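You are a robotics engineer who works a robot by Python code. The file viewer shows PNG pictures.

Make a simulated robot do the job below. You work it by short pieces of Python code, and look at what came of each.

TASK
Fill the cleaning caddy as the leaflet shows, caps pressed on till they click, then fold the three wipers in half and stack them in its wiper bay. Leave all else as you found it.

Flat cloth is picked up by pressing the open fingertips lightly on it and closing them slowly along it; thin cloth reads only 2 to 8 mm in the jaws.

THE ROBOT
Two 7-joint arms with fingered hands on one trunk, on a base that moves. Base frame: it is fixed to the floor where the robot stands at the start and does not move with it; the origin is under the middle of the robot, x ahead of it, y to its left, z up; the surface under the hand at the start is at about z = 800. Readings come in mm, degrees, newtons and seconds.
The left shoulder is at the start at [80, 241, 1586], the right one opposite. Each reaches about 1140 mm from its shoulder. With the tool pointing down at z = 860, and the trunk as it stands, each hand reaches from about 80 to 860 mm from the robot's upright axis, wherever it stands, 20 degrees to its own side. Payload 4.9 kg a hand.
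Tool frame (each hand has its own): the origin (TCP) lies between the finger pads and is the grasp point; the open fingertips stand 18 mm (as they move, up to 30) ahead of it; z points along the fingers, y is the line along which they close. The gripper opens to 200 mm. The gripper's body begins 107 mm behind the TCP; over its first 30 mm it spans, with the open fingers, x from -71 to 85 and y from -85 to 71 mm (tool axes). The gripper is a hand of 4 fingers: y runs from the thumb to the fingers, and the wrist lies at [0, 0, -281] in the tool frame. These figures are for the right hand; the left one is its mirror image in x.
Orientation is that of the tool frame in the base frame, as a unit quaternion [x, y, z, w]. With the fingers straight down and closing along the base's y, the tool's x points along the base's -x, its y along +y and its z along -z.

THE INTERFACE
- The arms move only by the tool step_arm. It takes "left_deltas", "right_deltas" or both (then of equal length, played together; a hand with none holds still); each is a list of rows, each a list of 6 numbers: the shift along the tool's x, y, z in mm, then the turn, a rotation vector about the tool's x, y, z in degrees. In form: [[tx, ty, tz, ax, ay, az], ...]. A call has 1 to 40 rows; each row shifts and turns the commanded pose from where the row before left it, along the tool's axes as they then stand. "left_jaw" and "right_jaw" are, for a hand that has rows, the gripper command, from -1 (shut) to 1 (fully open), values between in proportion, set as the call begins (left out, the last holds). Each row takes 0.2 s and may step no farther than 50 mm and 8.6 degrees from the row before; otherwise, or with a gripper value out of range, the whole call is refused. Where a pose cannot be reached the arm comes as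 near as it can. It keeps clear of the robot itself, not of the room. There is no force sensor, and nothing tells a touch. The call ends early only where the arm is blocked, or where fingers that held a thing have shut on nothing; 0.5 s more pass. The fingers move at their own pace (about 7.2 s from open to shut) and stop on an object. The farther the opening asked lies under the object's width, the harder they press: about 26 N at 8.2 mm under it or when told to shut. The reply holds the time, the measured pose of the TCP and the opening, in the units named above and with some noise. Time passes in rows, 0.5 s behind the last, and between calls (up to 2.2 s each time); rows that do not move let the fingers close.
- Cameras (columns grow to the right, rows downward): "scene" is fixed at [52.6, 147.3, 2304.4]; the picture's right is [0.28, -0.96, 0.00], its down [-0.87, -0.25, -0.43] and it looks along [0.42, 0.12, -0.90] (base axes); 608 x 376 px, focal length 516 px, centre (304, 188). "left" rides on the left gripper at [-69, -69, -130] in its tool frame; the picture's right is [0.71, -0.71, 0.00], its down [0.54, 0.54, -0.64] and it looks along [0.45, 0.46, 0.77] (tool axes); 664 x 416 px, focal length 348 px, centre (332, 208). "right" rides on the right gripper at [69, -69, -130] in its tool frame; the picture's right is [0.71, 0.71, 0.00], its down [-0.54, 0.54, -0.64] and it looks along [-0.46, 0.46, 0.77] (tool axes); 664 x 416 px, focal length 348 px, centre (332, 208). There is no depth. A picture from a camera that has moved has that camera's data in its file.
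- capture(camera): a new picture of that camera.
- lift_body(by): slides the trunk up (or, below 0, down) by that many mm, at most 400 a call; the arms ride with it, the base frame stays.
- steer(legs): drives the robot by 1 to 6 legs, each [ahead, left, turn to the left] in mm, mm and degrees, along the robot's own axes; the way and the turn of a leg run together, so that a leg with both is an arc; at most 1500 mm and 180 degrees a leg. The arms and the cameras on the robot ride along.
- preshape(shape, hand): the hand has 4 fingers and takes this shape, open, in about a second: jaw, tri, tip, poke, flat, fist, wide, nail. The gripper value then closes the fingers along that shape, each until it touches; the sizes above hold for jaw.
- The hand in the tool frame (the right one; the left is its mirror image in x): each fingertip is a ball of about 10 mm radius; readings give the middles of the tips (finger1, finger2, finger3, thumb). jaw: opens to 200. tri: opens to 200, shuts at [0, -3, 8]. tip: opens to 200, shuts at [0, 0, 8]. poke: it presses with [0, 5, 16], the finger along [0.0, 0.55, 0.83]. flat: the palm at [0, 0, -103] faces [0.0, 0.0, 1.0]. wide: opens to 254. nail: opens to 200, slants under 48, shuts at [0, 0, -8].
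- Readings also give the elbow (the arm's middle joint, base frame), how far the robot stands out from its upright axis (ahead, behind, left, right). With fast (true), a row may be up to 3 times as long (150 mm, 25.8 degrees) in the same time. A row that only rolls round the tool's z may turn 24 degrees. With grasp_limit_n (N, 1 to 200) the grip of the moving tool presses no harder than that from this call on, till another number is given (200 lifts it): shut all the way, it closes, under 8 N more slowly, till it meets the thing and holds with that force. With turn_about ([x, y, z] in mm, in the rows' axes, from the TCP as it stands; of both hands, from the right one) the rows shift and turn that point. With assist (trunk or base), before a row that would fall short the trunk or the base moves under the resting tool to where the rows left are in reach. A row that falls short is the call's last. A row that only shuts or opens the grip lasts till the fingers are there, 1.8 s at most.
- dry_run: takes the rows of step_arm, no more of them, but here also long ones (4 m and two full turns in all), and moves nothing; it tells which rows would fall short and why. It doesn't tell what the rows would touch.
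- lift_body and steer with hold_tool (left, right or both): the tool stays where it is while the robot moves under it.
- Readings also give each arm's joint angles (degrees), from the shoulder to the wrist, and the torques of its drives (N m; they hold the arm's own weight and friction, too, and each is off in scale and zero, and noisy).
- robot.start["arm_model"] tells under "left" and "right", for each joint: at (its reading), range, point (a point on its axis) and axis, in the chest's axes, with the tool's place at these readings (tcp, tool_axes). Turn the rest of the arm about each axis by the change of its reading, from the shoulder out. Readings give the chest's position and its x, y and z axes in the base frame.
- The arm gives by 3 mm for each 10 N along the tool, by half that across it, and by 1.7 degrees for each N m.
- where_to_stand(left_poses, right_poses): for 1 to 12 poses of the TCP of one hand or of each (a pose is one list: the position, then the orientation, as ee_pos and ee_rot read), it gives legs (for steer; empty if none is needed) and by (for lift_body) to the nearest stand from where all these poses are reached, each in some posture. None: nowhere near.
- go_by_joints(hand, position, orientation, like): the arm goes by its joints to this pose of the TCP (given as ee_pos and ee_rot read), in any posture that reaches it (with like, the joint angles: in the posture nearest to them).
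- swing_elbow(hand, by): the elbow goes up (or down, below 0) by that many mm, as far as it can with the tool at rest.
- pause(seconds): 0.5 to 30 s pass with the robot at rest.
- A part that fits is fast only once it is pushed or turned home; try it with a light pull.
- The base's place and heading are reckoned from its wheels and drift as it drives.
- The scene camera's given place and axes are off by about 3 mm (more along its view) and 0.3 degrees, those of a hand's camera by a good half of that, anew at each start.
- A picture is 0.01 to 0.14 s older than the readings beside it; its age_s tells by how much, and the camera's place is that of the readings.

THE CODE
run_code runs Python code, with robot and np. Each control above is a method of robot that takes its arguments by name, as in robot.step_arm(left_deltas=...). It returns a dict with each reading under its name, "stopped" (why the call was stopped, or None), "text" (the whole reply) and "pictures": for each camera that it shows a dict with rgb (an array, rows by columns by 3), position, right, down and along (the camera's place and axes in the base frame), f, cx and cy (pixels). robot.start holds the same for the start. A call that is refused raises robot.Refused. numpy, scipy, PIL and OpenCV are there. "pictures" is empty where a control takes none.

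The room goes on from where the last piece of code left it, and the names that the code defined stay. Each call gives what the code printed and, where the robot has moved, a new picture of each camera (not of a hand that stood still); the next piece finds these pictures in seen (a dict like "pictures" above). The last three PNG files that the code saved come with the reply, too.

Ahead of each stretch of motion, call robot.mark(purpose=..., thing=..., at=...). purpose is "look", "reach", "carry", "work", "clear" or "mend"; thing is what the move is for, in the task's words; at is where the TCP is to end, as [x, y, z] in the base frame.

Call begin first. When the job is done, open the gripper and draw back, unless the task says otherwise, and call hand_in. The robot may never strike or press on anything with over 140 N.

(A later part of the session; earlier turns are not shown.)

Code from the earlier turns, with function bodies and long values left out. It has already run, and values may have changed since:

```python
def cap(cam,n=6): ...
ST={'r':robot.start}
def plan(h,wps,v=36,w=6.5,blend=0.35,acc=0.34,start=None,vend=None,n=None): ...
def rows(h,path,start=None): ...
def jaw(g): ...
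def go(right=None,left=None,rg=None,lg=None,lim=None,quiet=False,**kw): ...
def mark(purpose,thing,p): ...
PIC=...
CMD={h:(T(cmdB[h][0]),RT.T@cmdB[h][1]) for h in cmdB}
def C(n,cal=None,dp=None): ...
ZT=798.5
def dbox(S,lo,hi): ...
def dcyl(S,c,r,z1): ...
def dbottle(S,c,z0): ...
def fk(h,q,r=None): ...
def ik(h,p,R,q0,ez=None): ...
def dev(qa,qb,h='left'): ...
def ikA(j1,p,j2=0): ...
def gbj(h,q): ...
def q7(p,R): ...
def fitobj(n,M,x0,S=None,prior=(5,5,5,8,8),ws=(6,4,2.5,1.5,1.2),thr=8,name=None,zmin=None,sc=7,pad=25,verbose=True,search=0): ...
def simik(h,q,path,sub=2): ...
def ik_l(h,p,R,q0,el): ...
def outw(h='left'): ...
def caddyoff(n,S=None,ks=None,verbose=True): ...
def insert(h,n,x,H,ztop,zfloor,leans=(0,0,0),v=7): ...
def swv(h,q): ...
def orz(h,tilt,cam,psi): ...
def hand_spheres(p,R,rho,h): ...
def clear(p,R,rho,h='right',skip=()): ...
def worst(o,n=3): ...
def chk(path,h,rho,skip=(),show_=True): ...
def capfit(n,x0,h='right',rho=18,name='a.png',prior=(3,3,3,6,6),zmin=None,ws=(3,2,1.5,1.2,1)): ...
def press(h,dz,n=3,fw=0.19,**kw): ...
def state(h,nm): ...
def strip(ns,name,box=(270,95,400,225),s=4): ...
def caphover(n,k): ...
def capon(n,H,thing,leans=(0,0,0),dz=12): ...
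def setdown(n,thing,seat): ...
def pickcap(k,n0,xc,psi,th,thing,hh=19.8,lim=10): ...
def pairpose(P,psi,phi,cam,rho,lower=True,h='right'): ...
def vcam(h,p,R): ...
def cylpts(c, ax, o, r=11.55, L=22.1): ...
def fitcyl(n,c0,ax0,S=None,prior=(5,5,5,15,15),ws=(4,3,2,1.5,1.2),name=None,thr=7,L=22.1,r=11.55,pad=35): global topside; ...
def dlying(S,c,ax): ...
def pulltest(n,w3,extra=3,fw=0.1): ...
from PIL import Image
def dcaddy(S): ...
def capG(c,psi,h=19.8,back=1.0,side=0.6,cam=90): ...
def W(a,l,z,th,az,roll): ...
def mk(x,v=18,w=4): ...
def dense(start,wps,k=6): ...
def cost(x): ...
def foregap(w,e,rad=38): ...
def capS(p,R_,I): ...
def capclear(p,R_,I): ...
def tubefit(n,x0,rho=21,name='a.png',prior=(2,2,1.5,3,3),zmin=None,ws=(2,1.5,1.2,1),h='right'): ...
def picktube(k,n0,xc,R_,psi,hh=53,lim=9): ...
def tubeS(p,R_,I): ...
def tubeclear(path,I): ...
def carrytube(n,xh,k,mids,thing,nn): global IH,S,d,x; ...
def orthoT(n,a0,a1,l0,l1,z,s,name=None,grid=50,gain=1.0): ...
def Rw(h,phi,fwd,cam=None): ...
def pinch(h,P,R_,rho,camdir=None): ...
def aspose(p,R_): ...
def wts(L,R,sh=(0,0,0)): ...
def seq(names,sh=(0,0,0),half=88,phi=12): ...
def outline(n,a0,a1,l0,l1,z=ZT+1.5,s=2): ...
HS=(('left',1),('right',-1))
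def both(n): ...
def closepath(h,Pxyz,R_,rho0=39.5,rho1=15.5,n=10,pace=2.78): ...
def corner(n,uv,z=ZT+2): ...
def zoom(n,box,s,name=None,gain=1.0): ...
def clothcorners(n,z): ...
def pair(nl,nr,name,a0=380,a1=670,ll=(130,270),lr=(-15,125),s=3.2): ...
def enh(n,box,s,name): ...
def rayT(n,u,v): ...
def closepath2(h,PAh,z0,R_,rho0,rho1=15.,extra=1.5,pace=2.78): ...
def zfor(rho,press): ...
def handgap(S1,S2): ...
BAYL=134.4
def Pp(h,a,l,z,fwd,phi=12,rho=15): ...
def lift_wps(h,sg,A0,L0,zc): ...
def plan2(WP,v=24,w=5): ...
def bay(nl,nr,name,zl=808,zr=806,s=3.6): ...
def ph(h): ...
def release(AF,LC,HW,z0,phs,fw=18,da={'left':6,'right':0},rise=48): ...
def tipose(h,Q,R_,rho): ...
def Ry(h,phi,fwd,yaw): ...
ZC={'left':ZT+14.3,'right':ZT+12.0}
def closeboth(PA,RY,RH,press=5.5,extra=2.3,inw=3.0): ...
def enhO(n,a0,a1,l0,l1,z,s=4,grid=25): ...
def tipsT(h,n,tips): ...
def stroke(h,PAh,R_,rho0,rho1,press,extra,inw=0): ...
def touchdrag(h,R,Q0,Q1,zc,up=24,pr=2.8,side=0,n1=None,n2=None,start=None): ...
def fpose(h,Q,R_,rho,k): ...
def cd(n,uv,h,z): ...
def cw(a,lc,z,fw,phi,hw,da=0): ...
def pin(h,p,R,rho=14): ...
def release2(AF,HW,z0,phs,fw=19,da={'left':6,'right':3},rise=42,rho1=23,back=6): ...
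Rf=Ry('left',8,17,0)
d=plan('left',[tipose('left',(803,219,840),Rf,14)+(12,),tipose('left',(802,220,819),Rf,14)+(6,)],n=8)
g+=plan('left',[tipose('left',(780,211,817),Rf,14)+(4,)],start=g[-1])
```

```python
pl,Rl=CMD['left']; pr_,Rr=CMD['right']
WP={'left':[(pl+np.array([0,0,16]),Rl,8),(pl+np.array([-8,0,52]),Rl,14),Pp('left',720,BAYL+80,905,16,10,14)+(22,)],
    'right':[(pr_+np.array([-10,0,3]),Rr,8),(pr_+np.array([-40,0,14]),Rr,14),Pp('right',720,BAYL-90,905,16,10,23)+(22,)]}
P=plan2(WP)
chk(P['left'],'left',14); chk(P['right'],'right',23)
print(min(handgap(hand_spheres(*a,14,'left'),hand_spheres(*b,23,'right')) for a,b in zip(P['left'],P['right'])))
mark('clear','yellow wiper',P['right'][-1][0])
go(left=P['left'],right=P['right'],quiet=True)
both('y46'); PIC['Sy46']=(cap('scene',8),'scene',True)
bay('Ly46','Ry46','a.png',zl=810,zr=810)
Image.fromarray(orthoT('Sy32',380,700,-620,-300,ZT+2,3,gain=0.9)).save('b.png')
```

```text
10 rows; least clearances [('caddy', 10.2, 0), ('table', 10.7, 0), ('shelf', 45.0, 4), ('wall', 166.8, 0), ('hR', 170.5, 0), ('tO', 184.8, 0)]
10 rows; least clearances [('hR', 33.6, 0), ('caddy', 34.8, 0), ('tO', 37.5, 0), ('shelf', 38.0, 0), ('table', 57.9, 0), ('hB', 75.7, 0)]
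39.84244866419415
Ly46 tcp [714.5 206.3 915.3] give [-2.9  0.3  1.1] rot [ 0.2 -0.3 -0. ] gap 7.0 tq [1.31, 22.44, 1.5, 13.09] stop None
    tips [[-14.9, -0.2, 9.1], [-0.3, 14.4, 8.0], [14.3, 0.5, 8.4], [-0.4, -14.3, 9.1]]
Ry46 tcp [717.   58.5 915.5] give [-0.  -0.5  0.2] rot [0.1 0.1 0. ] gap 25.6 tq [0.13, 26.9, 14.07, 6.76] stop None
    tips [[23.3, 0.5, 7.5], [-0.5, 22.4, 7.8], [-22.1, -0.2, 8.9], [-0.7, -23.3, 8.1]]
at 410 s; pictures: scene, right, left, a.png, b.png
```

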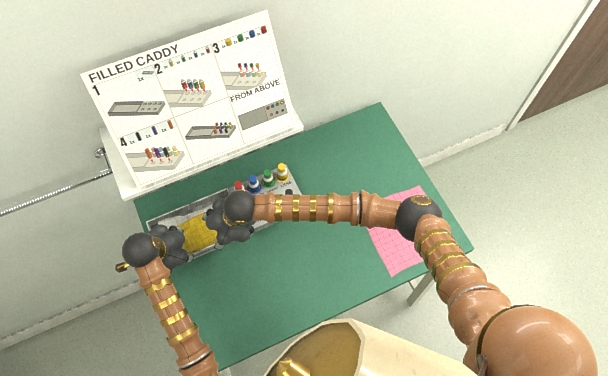

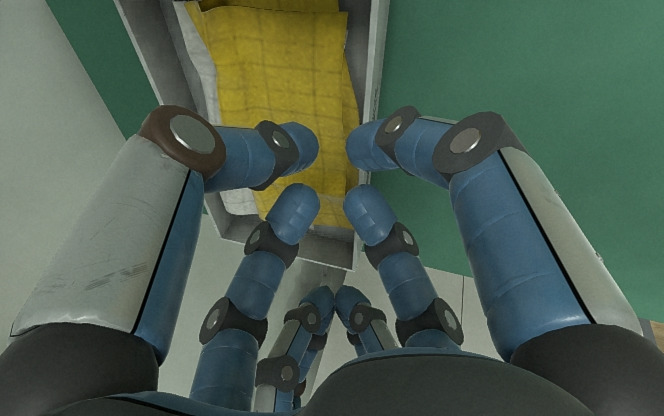

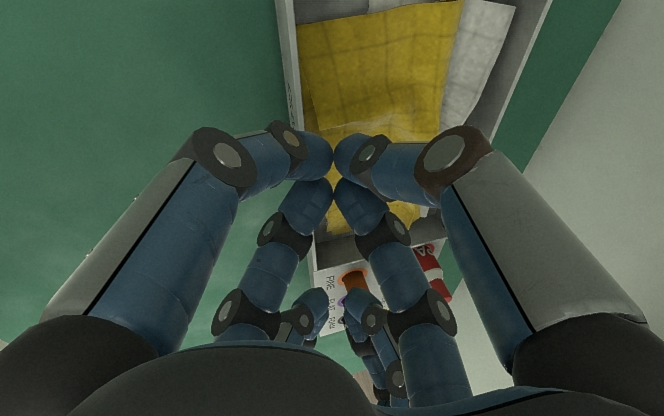

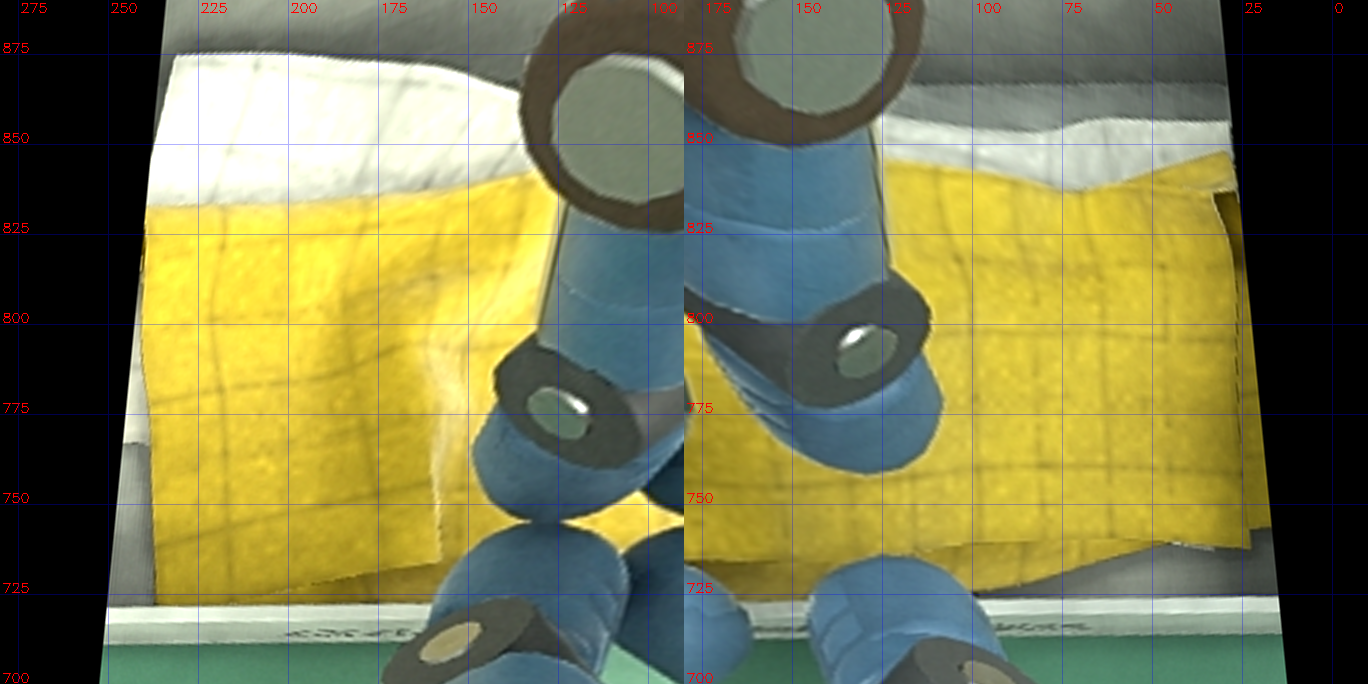

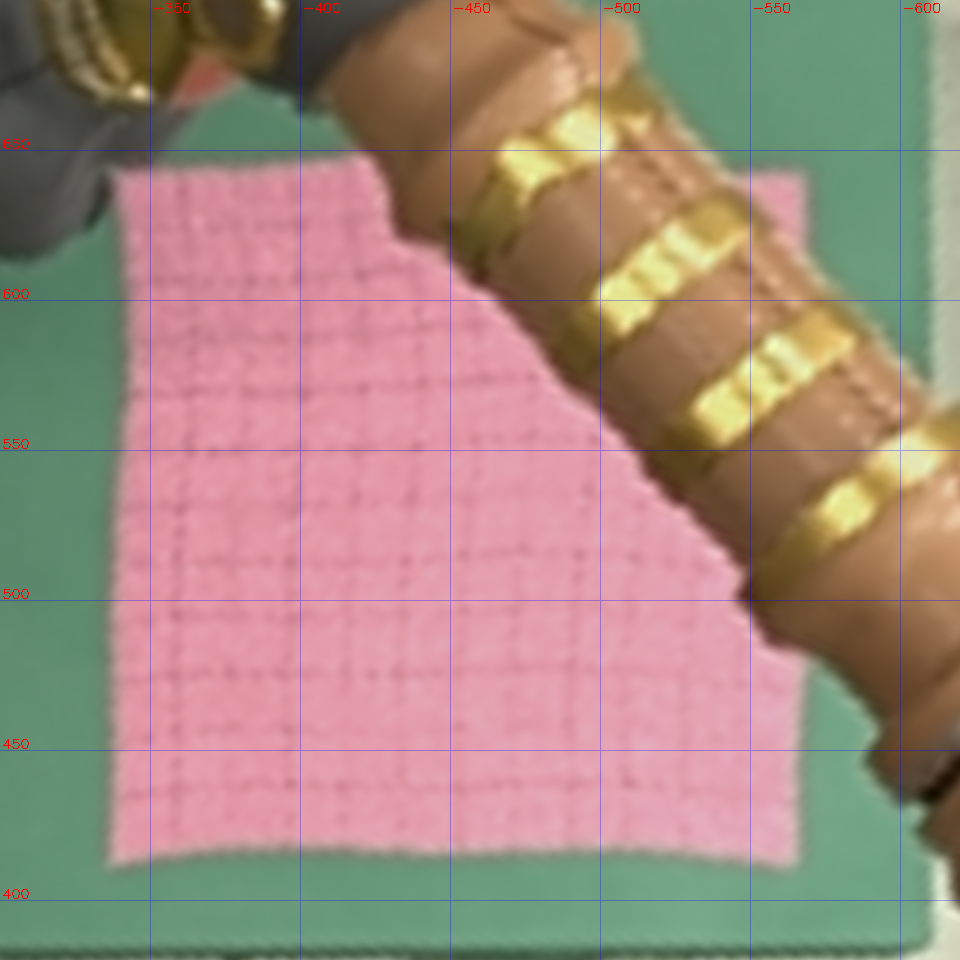

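```python
RH=52.
RY={'left':Ry('left',21,1.0,-1),'right':Ry('right',21,0.8,-0.5)}
PA={'left':np.array([529.5,-359.]),'right':np.array([527.5,-549.])}
def cw2(a,lc,z,fw,phi,hw,rho): return {h:Pp(h,a,lc+sg*hw,z,fw,phi,rho) for h,sg in HS}
seqs=[(cw2(625,85,912,15,16,92,32),30),(cw2(570,-90,905,13,21,100,48),40),(cw2(540,-340,880,7,21,98,52),40)]
WP={h:[s[h]+(v,) for s,v in seqs]+[pinch(h,(PA[h][0],PA[h][1],ZC[h]+18),RY[h],RH)+(24,)] for h,sg in HS}
P=plan2(WP)
rl=[min(RH,14+2.78*(i+1)) for i in range(len(P['left']))]; rr=[min(RH,23+2.78*(i+1)) for i in range(len(P['left']))]
print(len(rl),[round(handgap(hand_spheres(*a,x,'left'),hand_spheres(*b,y,'right'))) for a,b,x,y in zip(P['left'],P['right'],rl,rr)])
for h,rs in (('left',rl),('right',rr)):
    print([round(min(v for k,v in clear(*a,x,h,()).items())) for a,x in zip(P[h],rs)])
r=robot.dry_run(left_deltas=rows('left',P['left']),right_deltas=rows('right',P['right'])); print(r['text'][:400])
```

```text
22 [49, 49, 49, 49, 49, 47, 46, 43, 39, 35, 32, 29, 27, 24, 23, 23, 22, 21, 20, 19, 18, 18]
[56, 63, 72, 86, 99, 97, 96, 94, 92, 89, 85, 80, 76, 72, 69, 63, 55, 46, 38, 29, 24, 22]
[56, 63, 70, 82, 95, 94, 92, 91, 89, 86, 82, 79, 76, 72, 69, 64, 55, 46, 36, 28, 22, 19]
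every row is in reach
left fingertips at the last pose, as now bent (base frame): [[643.0, 37.0, 839.0], [655.0, 23.0, 847.0], [670.0, 35.0, 848.0], [659.0, 50.0, 840.0]]
right fingertips at the last pose, as now bent (base frame): [[732.0, -81.0, 836.0], [712.0, -57.0, 847.0], [737.0, -38.0, 848.0], [757.0, -60.0, 836.0]]
at 410 s; pictures: scene
```

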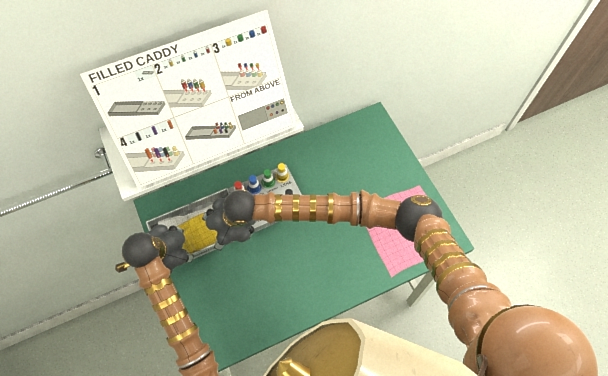

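```python
mark('reach','pink wiper',P['right'][-1][0])
go(left=P['left'],right=P['right'],lg=2*RH-20,rg=2*RH-20)
both('p1'); PIC['Sp1']=(cap('scene',8),'scene',True)
for h in ('left','right'): print(tipsT(h,h[0].upper()+'p1',ST['r'][h+'_fingertips']).round(1))
pair('Lp1','Rp1','a.png',a0=390,a1=670,ll=(-460,-310),lr=(-600,-450),s=3.8)
Image.fromarray(orthoT('Sp1',680,900,-200,290,812,2.6,gain=1.1,grid=25)).save('b.png')
```

```text
clock 415.4 stopped None chest z 1469.8
right: p [ 527.1 -519.2  849.8] zax [ 0.018  0.361 -0.932] gap 84.0 wrist [ 522. -621. 1112.] elbow [ 133. -638. 1266.] q [87.6, 64.7, -109.8, 87.7, 86.3, -68.1, -133.8] | err [-0.4 -1.7  0.7] rot [ 0.2 -0.1  0. ]
left: p [ 526.9 -389.9  850.6] zax [ 0.014 -0.357 -0.934] gap 84.2 wrist [ 523. -290. 1113.] elbow [ 270.   46. 1112.] q [-44.2, 31.9, -9.9, 64.8, 17.1, -78.6, -83.1] | err [-1.7  0.5 -0.8] rot [ 0.1 -0.2  0.2]
Lp1 tcp [ 526.  -389.6  851.5] give [-2.6  0.9  0.1] rot [ 0.  -0.2  0.2] gap 84.2 tq [1.46, 30.99, 3.43, 14.65] stop None
    tips [[-51.8, -0.4, 7.5], [-0.5, 51.1, 7.6], [51.4, 0.6, 8.7], [-0.1, -52.5, 8.6]]
Rp1 tcp [ 527.2 -517.5  848.9] give [-0.3  0.  -0.2] rot [ 0.3 -0.1  0. ] gap 84.0 tq [1.33, 25.97, 14.17, 4.33] stop None
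    tips [[51.4, -0.5, 8.1], [0.5, 51.4, 8.0], [-52.0, 0.1, 7.4], [-0.1, -50.8, 8.5]]
[[ 490.5 -357.3  830.5]
 [ 489.  -425.2  856.5]
 [ 561.3 -427.5  857.3]
 [ 563.9 -358.4  830.9]]
[[ 491.3 -548.5  827.4]
 [ 490.7 -480.8  853.9]
 [ 564.1 -480.8  856. ]
 [ 563.3 -548.2  828.6]]
at 415 s; pictures: scene, right, left, a.png, b.png
```

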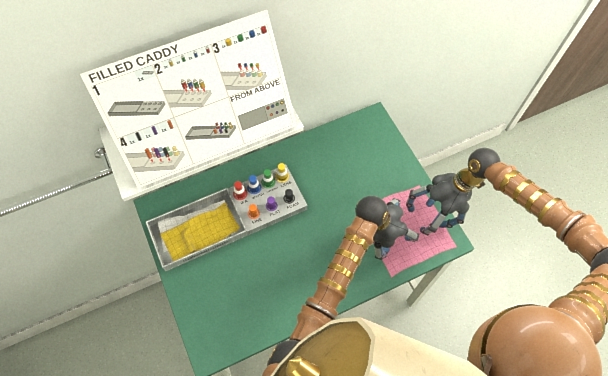

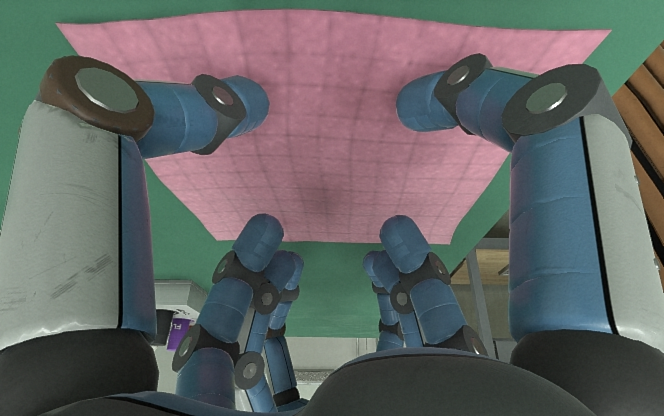

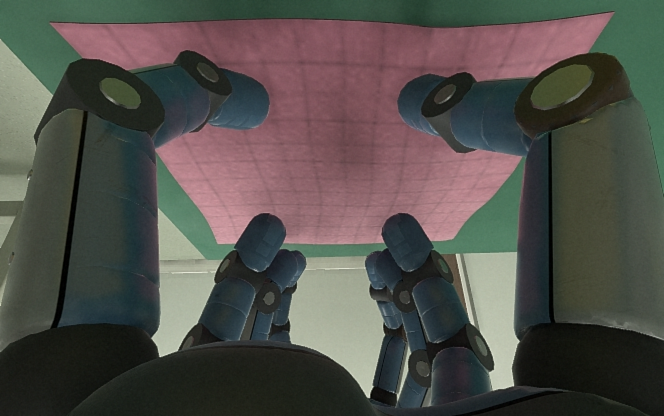

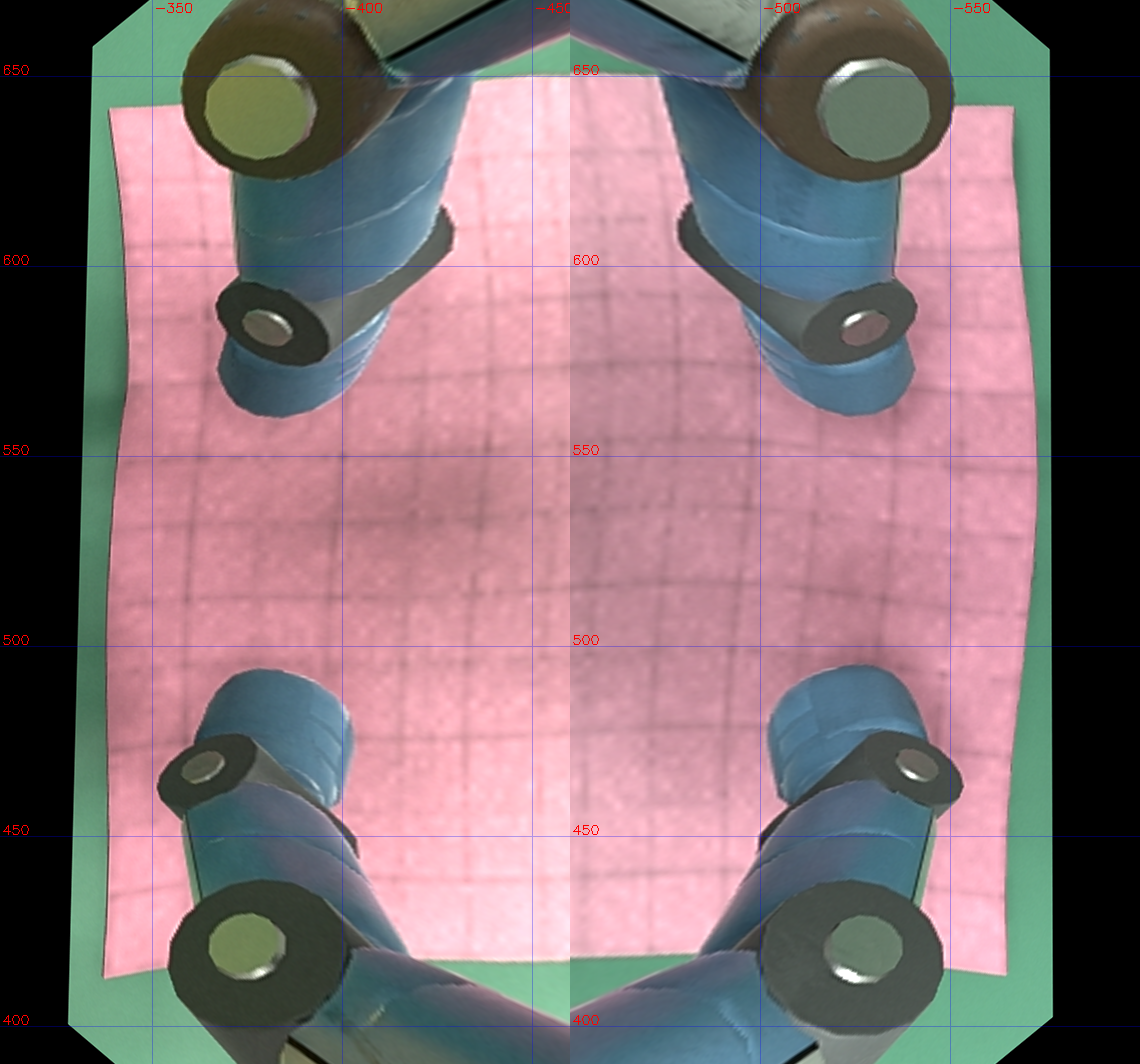

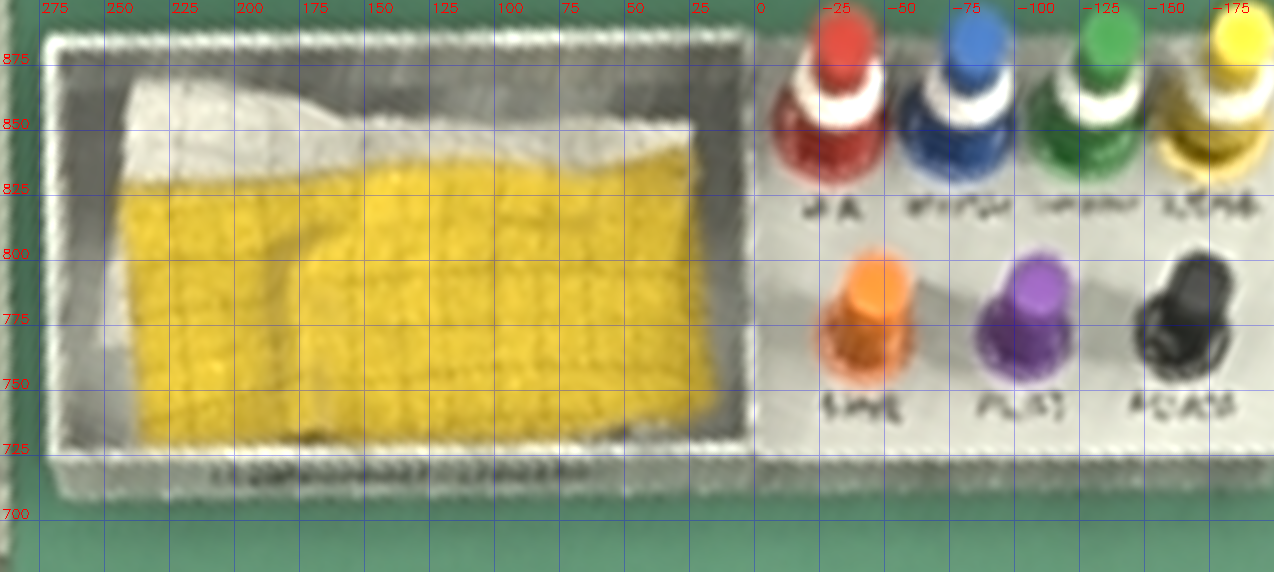

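```python
PA={'left':np.array([532.5,-361.]),'right':np.array([529.5,-549.5])}
P={h:[pinch(h,(PA[h][0],PA[h][1],ZC[h]+dz),RY[h],RH) for dz in (13,6,0,-4,-6.5)] for h,sg in HS}
mark('reach','pink wiper',P['right'][-1][0])
go(left=P['left'],right=P['right'],quiet=True)
both('p2')
for h in ('left','right'): print(tipsT(h,h[0].upper()+'p2',ST['r'][h+'_fingertips']).round(1), ST['r'][h+'_joint torques'])
```

```text
Lp2 tcp [ 529.3 -390.8  832.7] give [-2.3  1.6  5.8] rot [ 0.4 -0.2  0.2] gap 84.6 tq [0.03, 25.18, 2.56, 9.46] stop None
    tips [[-50.5, 1.2, 7.2], [-0.5, 51.1, 7.6], [51.4, 0.6, 8.7], [0.8, -50.8, 7.8]]
Rp2 tcp [ 528.7 -518.8  830. ] give [-0.8 -0.7  5.4] rot [-0.3 -0.3  0.1] gap 83.9 tq [0.76, 22.67, 7.41, 1.21] stop None
    tips [[50.8, 2.0, 7.8], [0.5, 51.4, 8.0], [-52.0, 0.1, 7.4], [0.0, -50.1, 7.1]]
[[ 493.6 -360.2  813. ]
 [ 492.2 -426.4  837.5]
 [ 564.6 -428.8  838.2]
 [ 566.6 -361.   813.7]] [0.03, 25.18, 2.56, 9.46, -0.25, 0.58, 0.42]
[[ 491.6 -548.1  809.9]
 [ 492.2 -482.1  834.6]
 [ 565.5 -481.9  836.8]
 [ 564.3 -549.6  811.5]] [0.76, 22.67, 7.41, 1.21, -0.26, -0.53, -0.04]
at 417 s; pictures: scene, right, left
```

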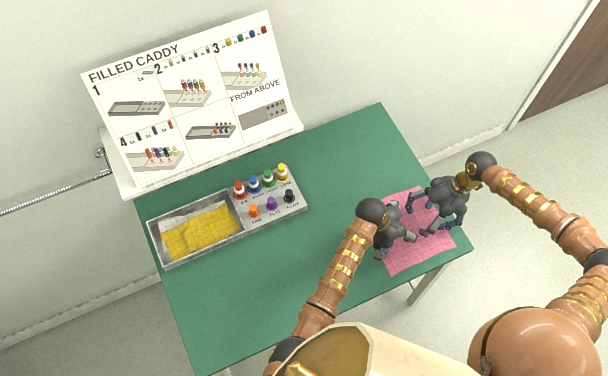

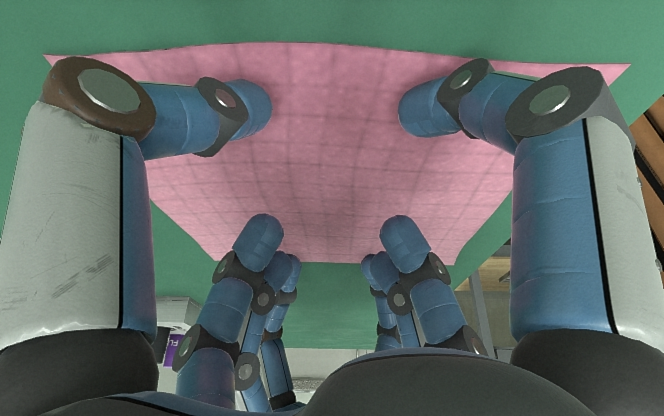

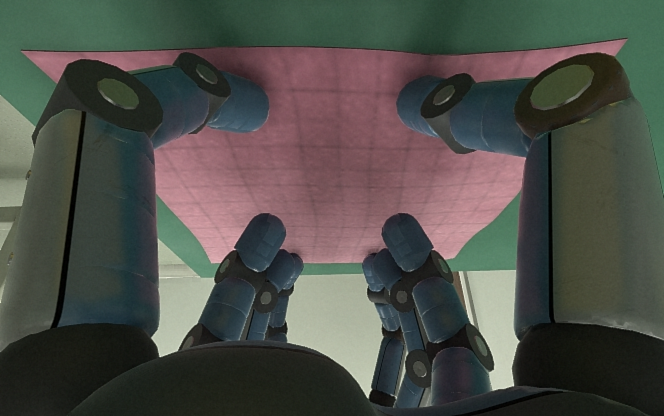

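```python
P={h:stroke(h,PA[h],RY[h],RH,15,6.5,2.5,inw=1) for h,sg in HS}
mark('work','pink wiper',P['right'][-1][0])
go(left=P['left'],right=P['right'],lg=5,rg=5,lim=200,quiet=True)
both('p3'); PIC['Sp3']=(cap('scene',8),'scene',True)
for h in ('left','right'): print(tipsT(h,h[0].upper()+'p3',ST['r'][h+'_fingertips']).round(1))
pair('Lp3','Rp3','a.png',a0=390,a1=670,ll=(-460,-310),lr=(-600,-450),s=3.8)
zoom('Lp3',(240,90,430,290),4,'b.png',1.7); zoom('Rp3',(240,90,430,290),4,'c.png',1.3)
```

```text
Lp3 tcp [ 530.6 -369.8  821.2] give [-1.6 -0.7  6.1] rot [-0.2 -0.3  0.1] gap 7.2 tq [2.37, 22.51, 2.93, 8.7] stop None
    tips [[-13.9, 3.4, 5.3], [0.0, 10.4, 6.7], [10.8, 0.6, 7.1], [-0.2, -8.2, 6.1]]
Rp3 tcp [ 529.8 -537.1  818.2] give [0.4 4.4 5.5] rot [ 0.8 -0.3  0.1] gap 5.9 tq [5.11, 27.95, 8.29, -3.51] stop None
    tips [[12.7, 6.0, 6.1], [0.9, 13.1, 7.9], [-11.6, 2.1, 7.5], [0.7, -7.4, 6.3]]
[[ 518.6 -364.6  813.3]
 [ 523.2 -378.9  817.5]
 [ 537.7 -380.   817.7]
 [ 536.5 -366.5  813.5]]
[[ 516.7 -539.1  810.5]
 [ 520.1 -526.   813.9]
 [ 536.7 -525.3  815. ]
 [ 534.7 -540.1  810.3]]
at 420 s; pictures: scene, right, left, a.png, b.png, c.png
```

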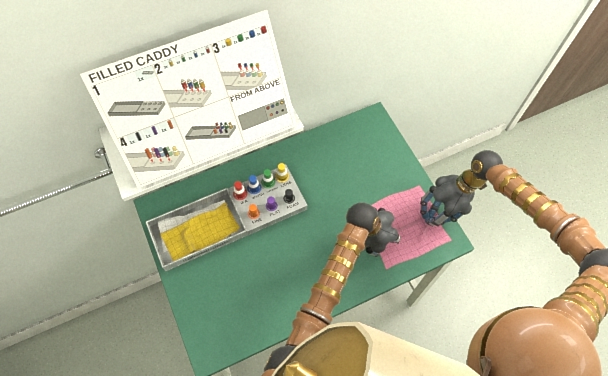

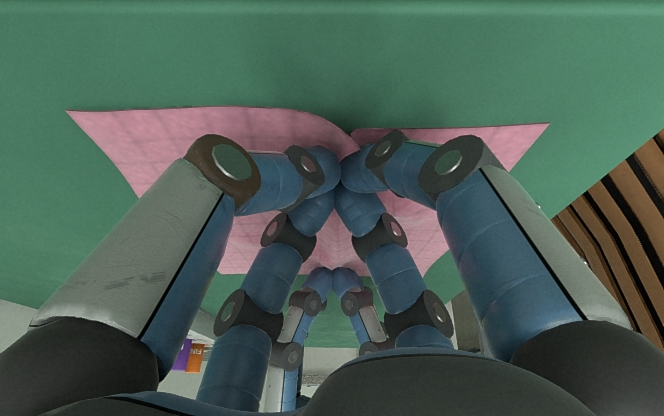

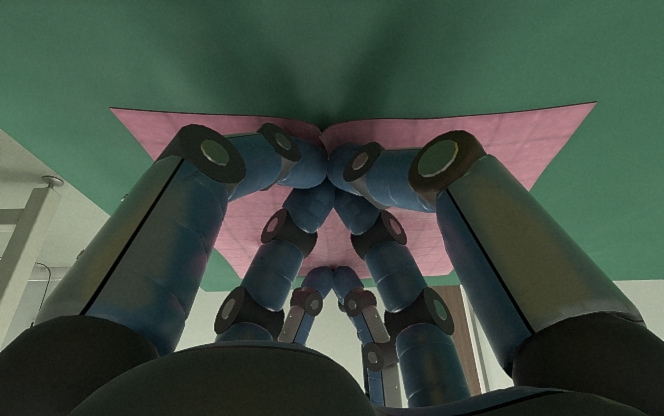

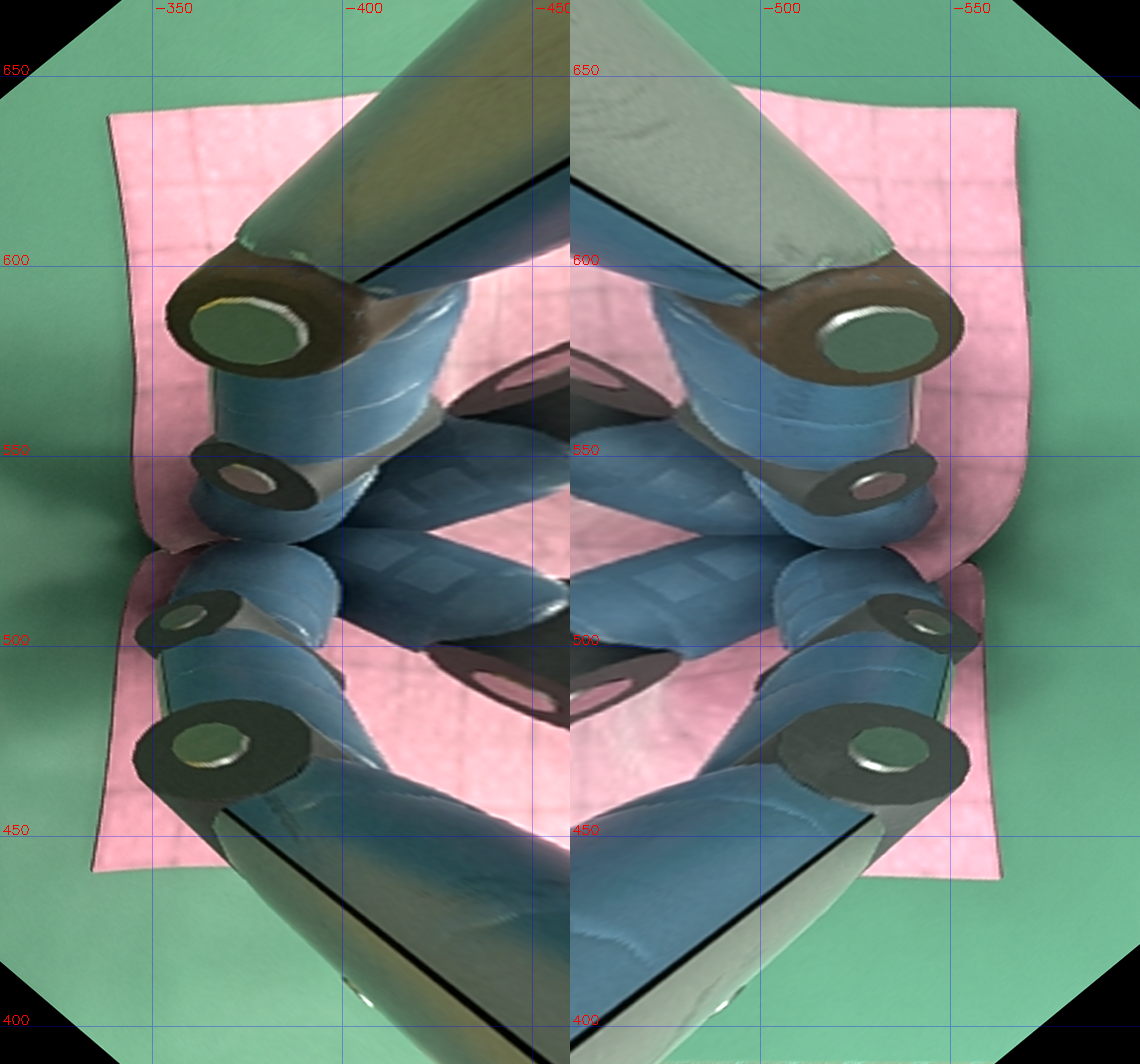

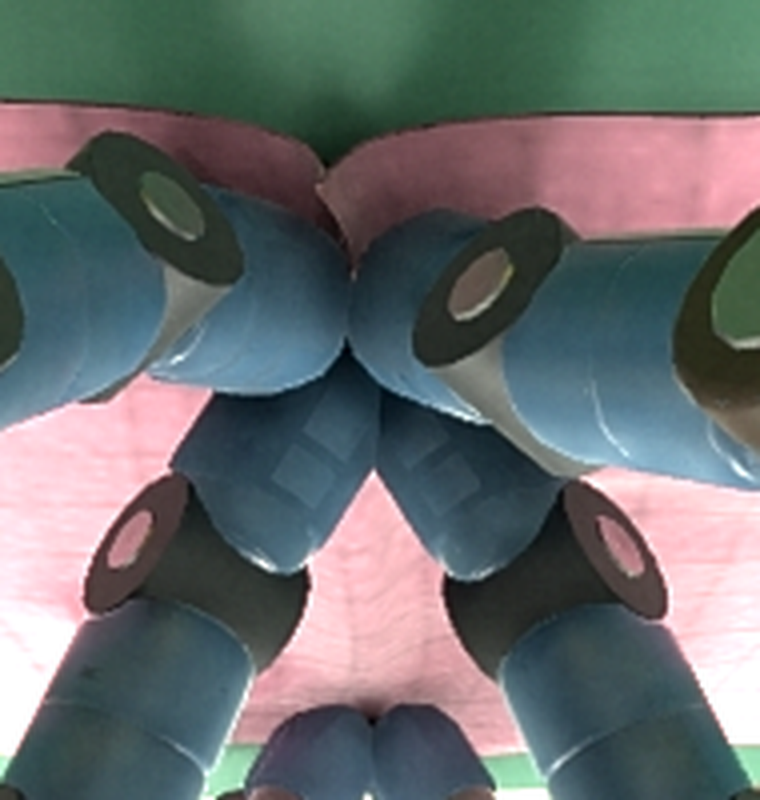

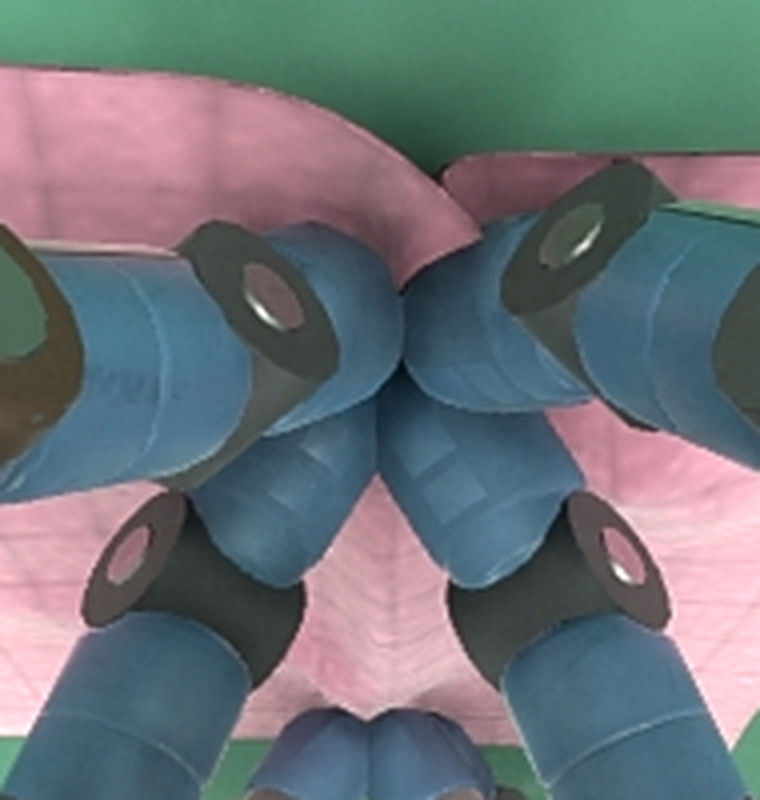

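```python
P={}
for h,sg in HS:
    l0={'left':-364.5,'right':-542.5}[h]; a0={'left':531.5,'right':528.5}[h]; yw={'left':-1,'right':-0.5}[h]
    P[h]=plan(h,[pinch(h,(a0,l0,ZC[h]+3),Ry(h,21,1.5,yw),14)+(4,),pinch(h,(a0+2,l0,ZC[h]+36),Ry(h,20,6,yw*0.6),14)+(6,)],n=11)
mark('carry','pink wiper',P['right'][-1][0])
go(left=P['left'],right=P['right'],quiet=True)
both('p4'); PIC['Sp4']=(cap('scene',8),'scene',True)
for h in ('left','right'): print(tipsT(h,h[0].upper()+'p4',ST['r'][h+'_fingertips']).round(1))
zoom('Lp4',(60,0,604,300),2,'a.png',1.6); zoom('Rp4',(60,0,604,300),2,'b.png',1.2)
Image.fromarray(orthoT('Sp4',380,700,-620,-300,ZT+2,3,gain=1.0)).save('c.png')
```

```text
Lp4 tcp [ 530.6 -370.   861.3] give [-1.7  1.   1.6] rot [0.  0.1 0.1] gap 6.5 tq [1.5, 29.32, 3.29, 13.88] stop None
    tips [[-14.4, 1.5, 6.5], [-0.9, 10.3, 7.5], [12.8, 0.3, 7.9], [-0.6, -11.1, 8.3]]
Rp4 tcp [ 528.3 -536.2  856.9] give [-1.1 -0.3 -0.4] rot [ 0.4  0.  -0.1] gap 3.2 tq [0.14, 26.16, 14.42, 4.33] stop None
    tips [[15.1, 1.1, 8.5], [0.9, 13.1, 7.9], [-12.9, 0.8, 9.4], [0.1, -11.9, 7.3]]
[[ 520.4 -363.6  850.9]
 [ 523.1 -378.8  855.7]
 [ 539.7 -381.5  857.9]
 [ 539.1 -365.2  851.5]]
[[ 518.1 -542.5  844.4]
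 [ 519.  -525.3  851.5]
 [ 537.5 -523.9  852.4]
 [ 537.6 -541.7  848.1]]
at 423 s; pictures: scene, right, left, a.png, b.png, c.png
```

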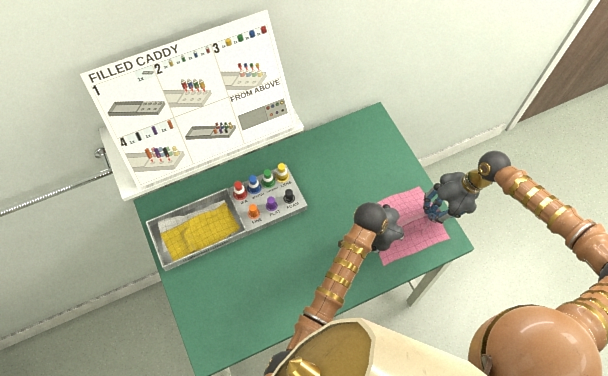

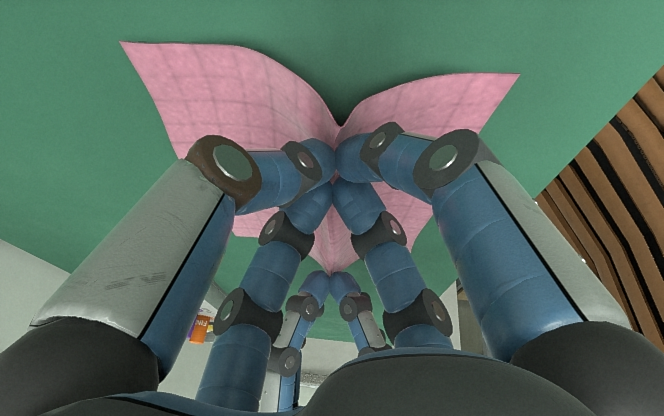

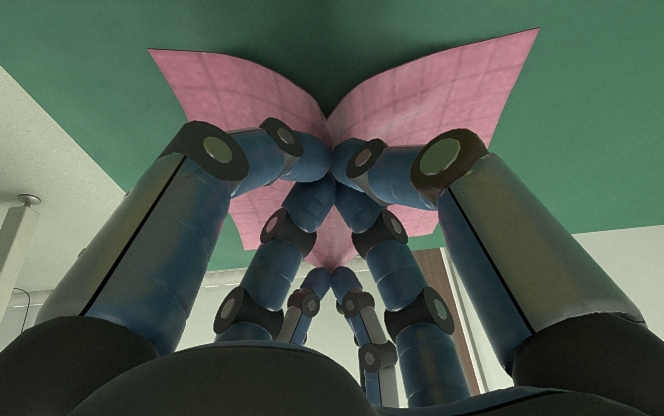

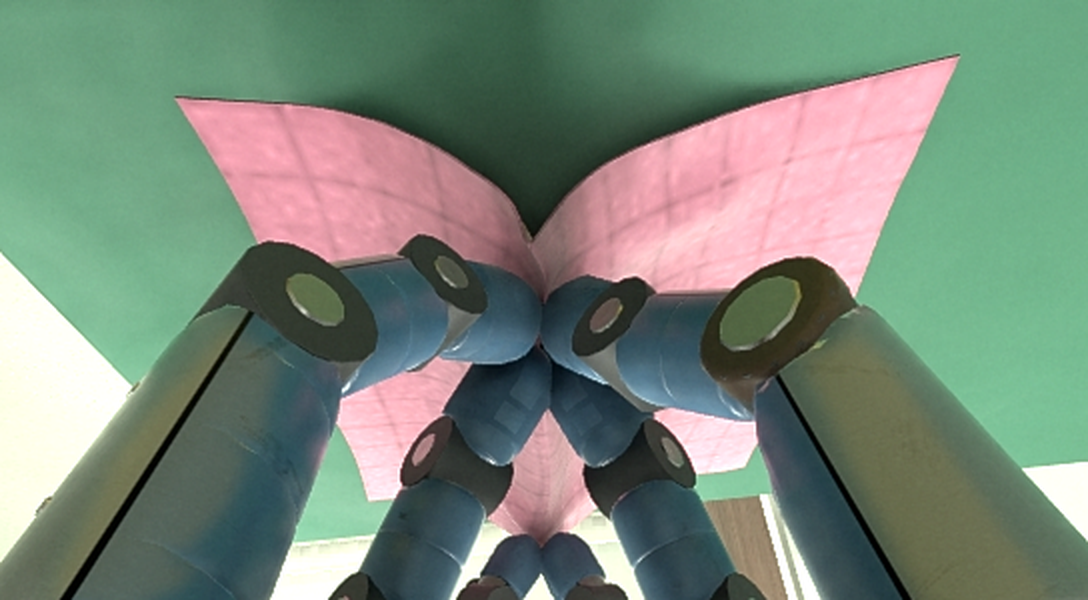

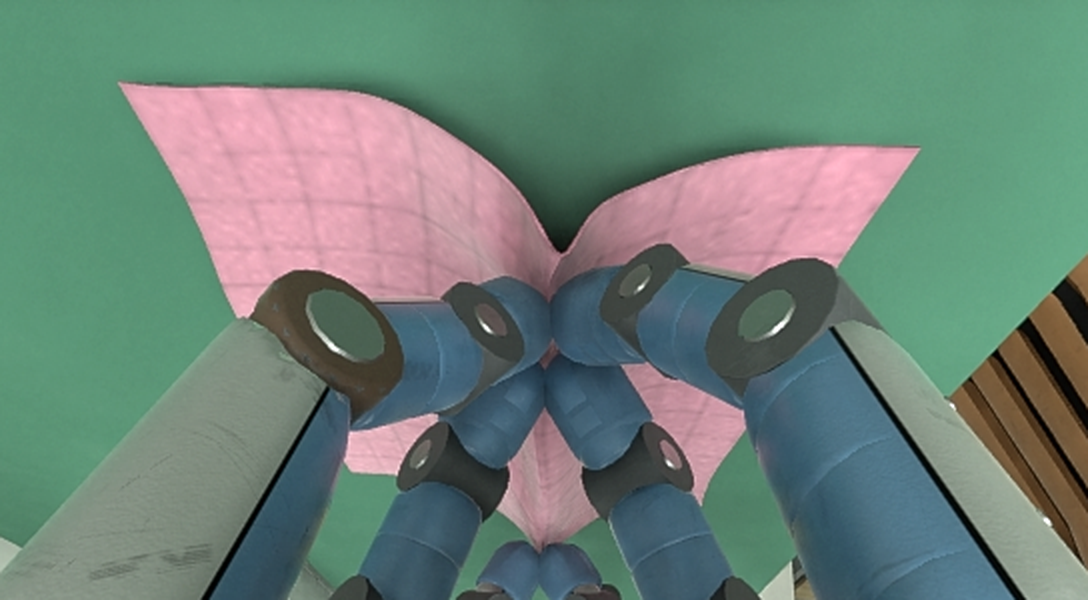

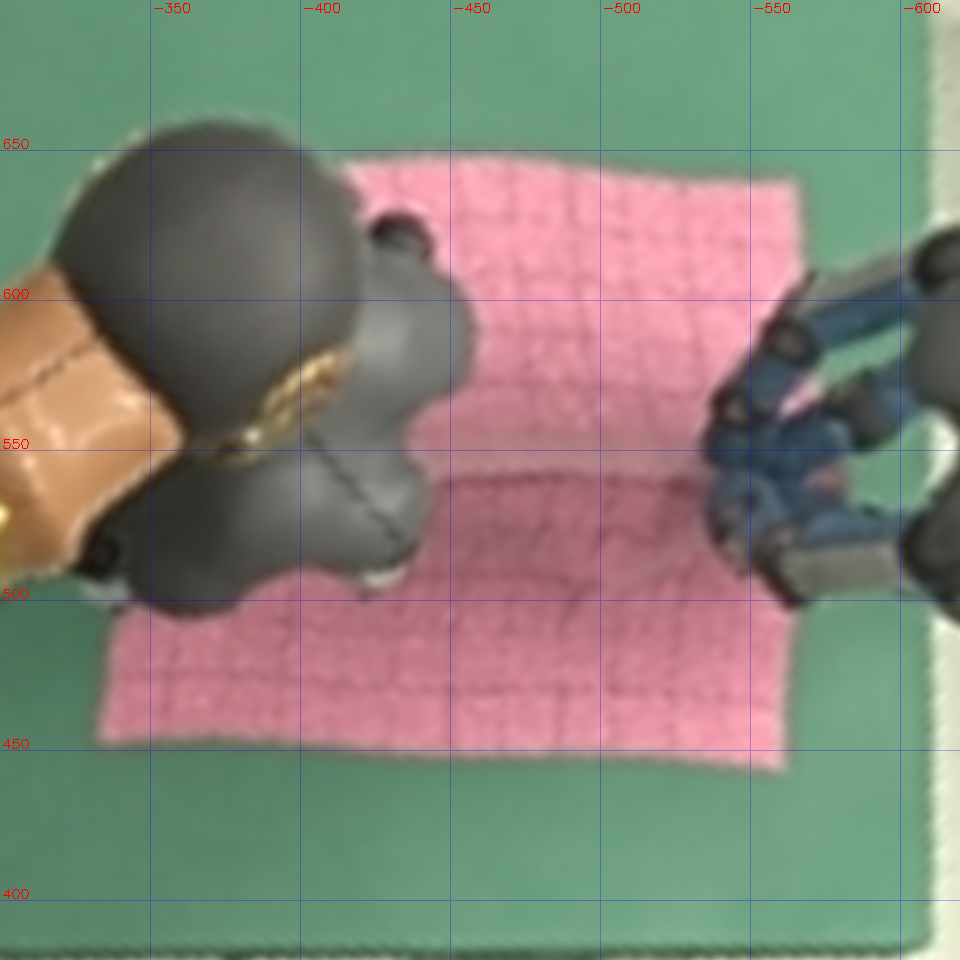

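```python
PIC['Lp4']=(cap('left',10),'left',False); PIC['Rp4']=(cap('right',10),'right',False)
def zz(n,g): return np.array(Image.fromarray(np.clip(C(n)['rgb'][100:290,285:385]*g,0,255).astype(np.uint8)).resize((500,950),Image.LANCZOS))
Image.fromarray(np.hstack([zz('Lp4',1.9),zz('Rp4',1.35),zz('Ly40',1.9)])).save('a.png')
print('NL',cd('Lp4',(148,48.5),'left',803)); print('FL',cd('Lp4',(540,27.5),'left',803))
print('FR',cd('Rp4',(119.5,41),'right',800.5)); print('NR',cd('Rp4',(520.5,73.5),'right',800.5))
```

```text
NL (array([ 453.5, -332.2,  803. ]), 95.8, array([-76.3,  32.2, -48.2]))
FL (array([ 635.9, -336. ,  803. ]), 120.0, array([106.1,  28.4, -48.2]))
FR (array([ 639.1, -565.2,  800.5]), 122.5, array([111.2, -23.1, -45.7]))
NR (array([ 445.5, -561.6,  800.5]), 96.2, array([-82.4, -19.5, -45.7]))
at 423 s; pictures: a.png
```

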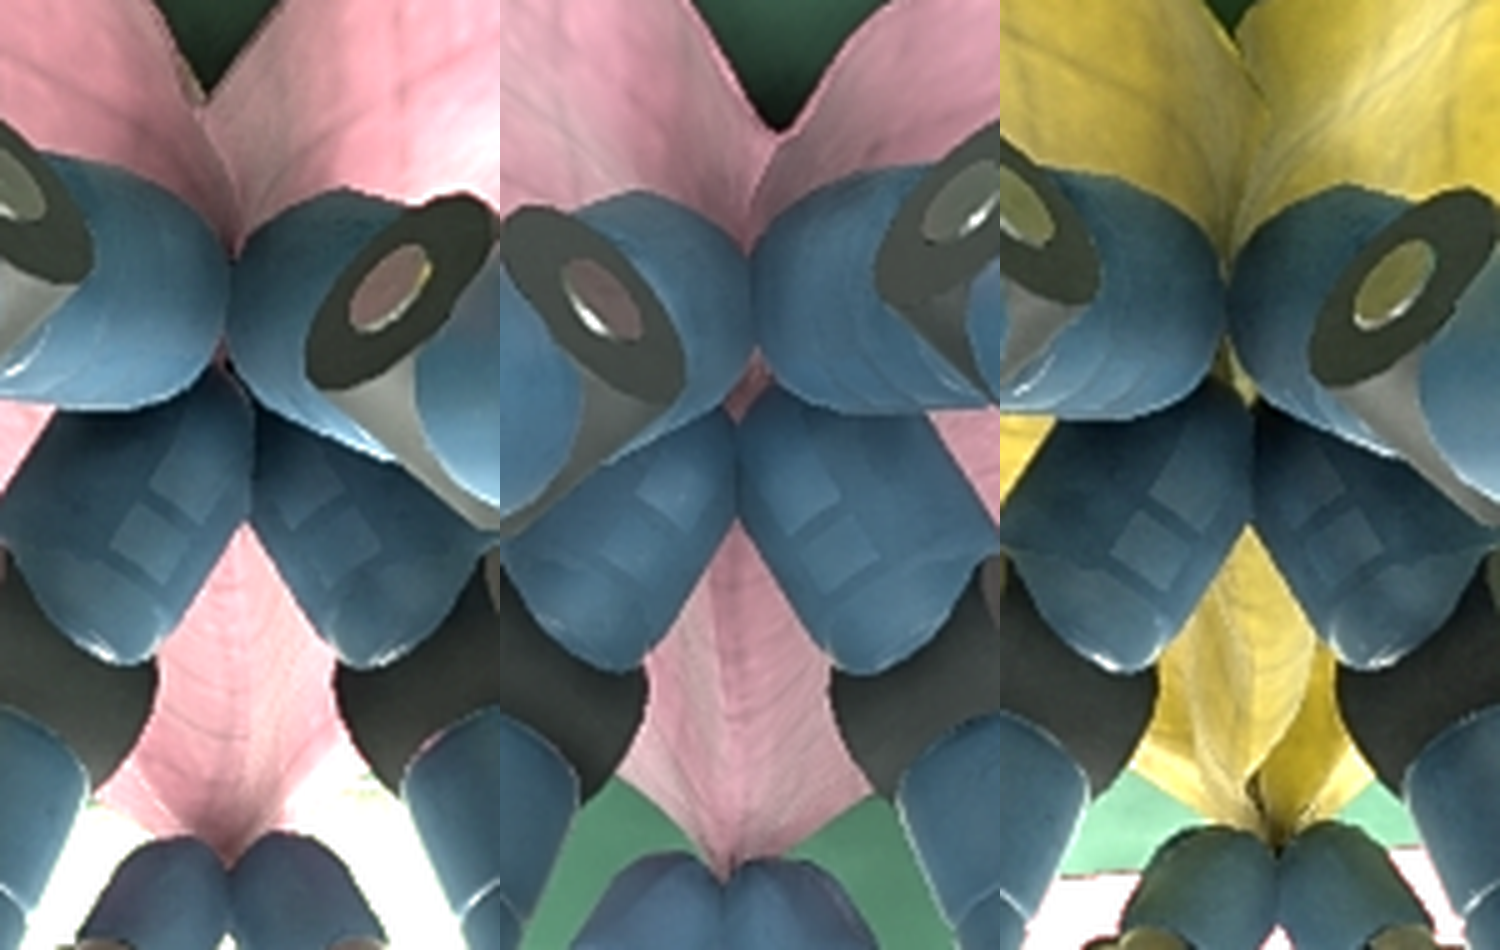

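```python
lc0=-453.5
seqs=[(cw(545,lc0,885,10,18,88,1),6),(cw(562,lc0+6,920,13,16,87.5,1),7),(cw(570,lc0+22,942,14,15,87,1),8)]
WP={h:[s[h]+(v,) for s,v in seqs] for h,sg in HS}
P=plan2(WP)
print(len(P['left']),np.round([np.linalg.norm(pin('left',*a)-pin('right',*b)) for a,b in zip(P['left'],P['right'])]))
mark('carry','pink wiper',P['right'][-1][0])
go(left=P['left'],right=P['right'],quiet=True)
both('p5'); PIC['Sp5']=(cap('scene',8),'scene',True)
zoom('Lp5',(60,0,604,340),2,'a.png',1.6); zoom('Rp5',(60,0,604,340),2,'b.png',1.2)
```

```text
18 [178. 178. 177. 177. 177. 177. 176. 176. 176. 176. 176. 175. 175. 175. 175. 174. 174. 174.]
Lp5 tcp [ 566.6 -351.4  953.2] give [-1.9  0.6  1.2] rot [0.  0.3 0.1] gap 6.5 tq [0.75, 30.67, 3.44, 13.25] stop None
    tips [[-14.4, 1.5, 6.5], [-0.9, 10.3, 7.5], [12.8, 0.3, 7.9], [-0.6, -11.1, 8.3]]
Rp5 tcp [ 565.6 -511.   951.5] give [-0.9  0.  -0.5] rot [0.2 0.2 0.1] gap 3.2 tq [-0.09, 25.12, 15.49, 4.01] stop None
    tips [[15.1, 1.1, 8.5], [0.9, 13.1, 7.9], [-12.9, 0.8, 9.4], [0.1, -11.9, 7.3]]
at 427 s; pictures: scene, right, left, a.png, b.png
```

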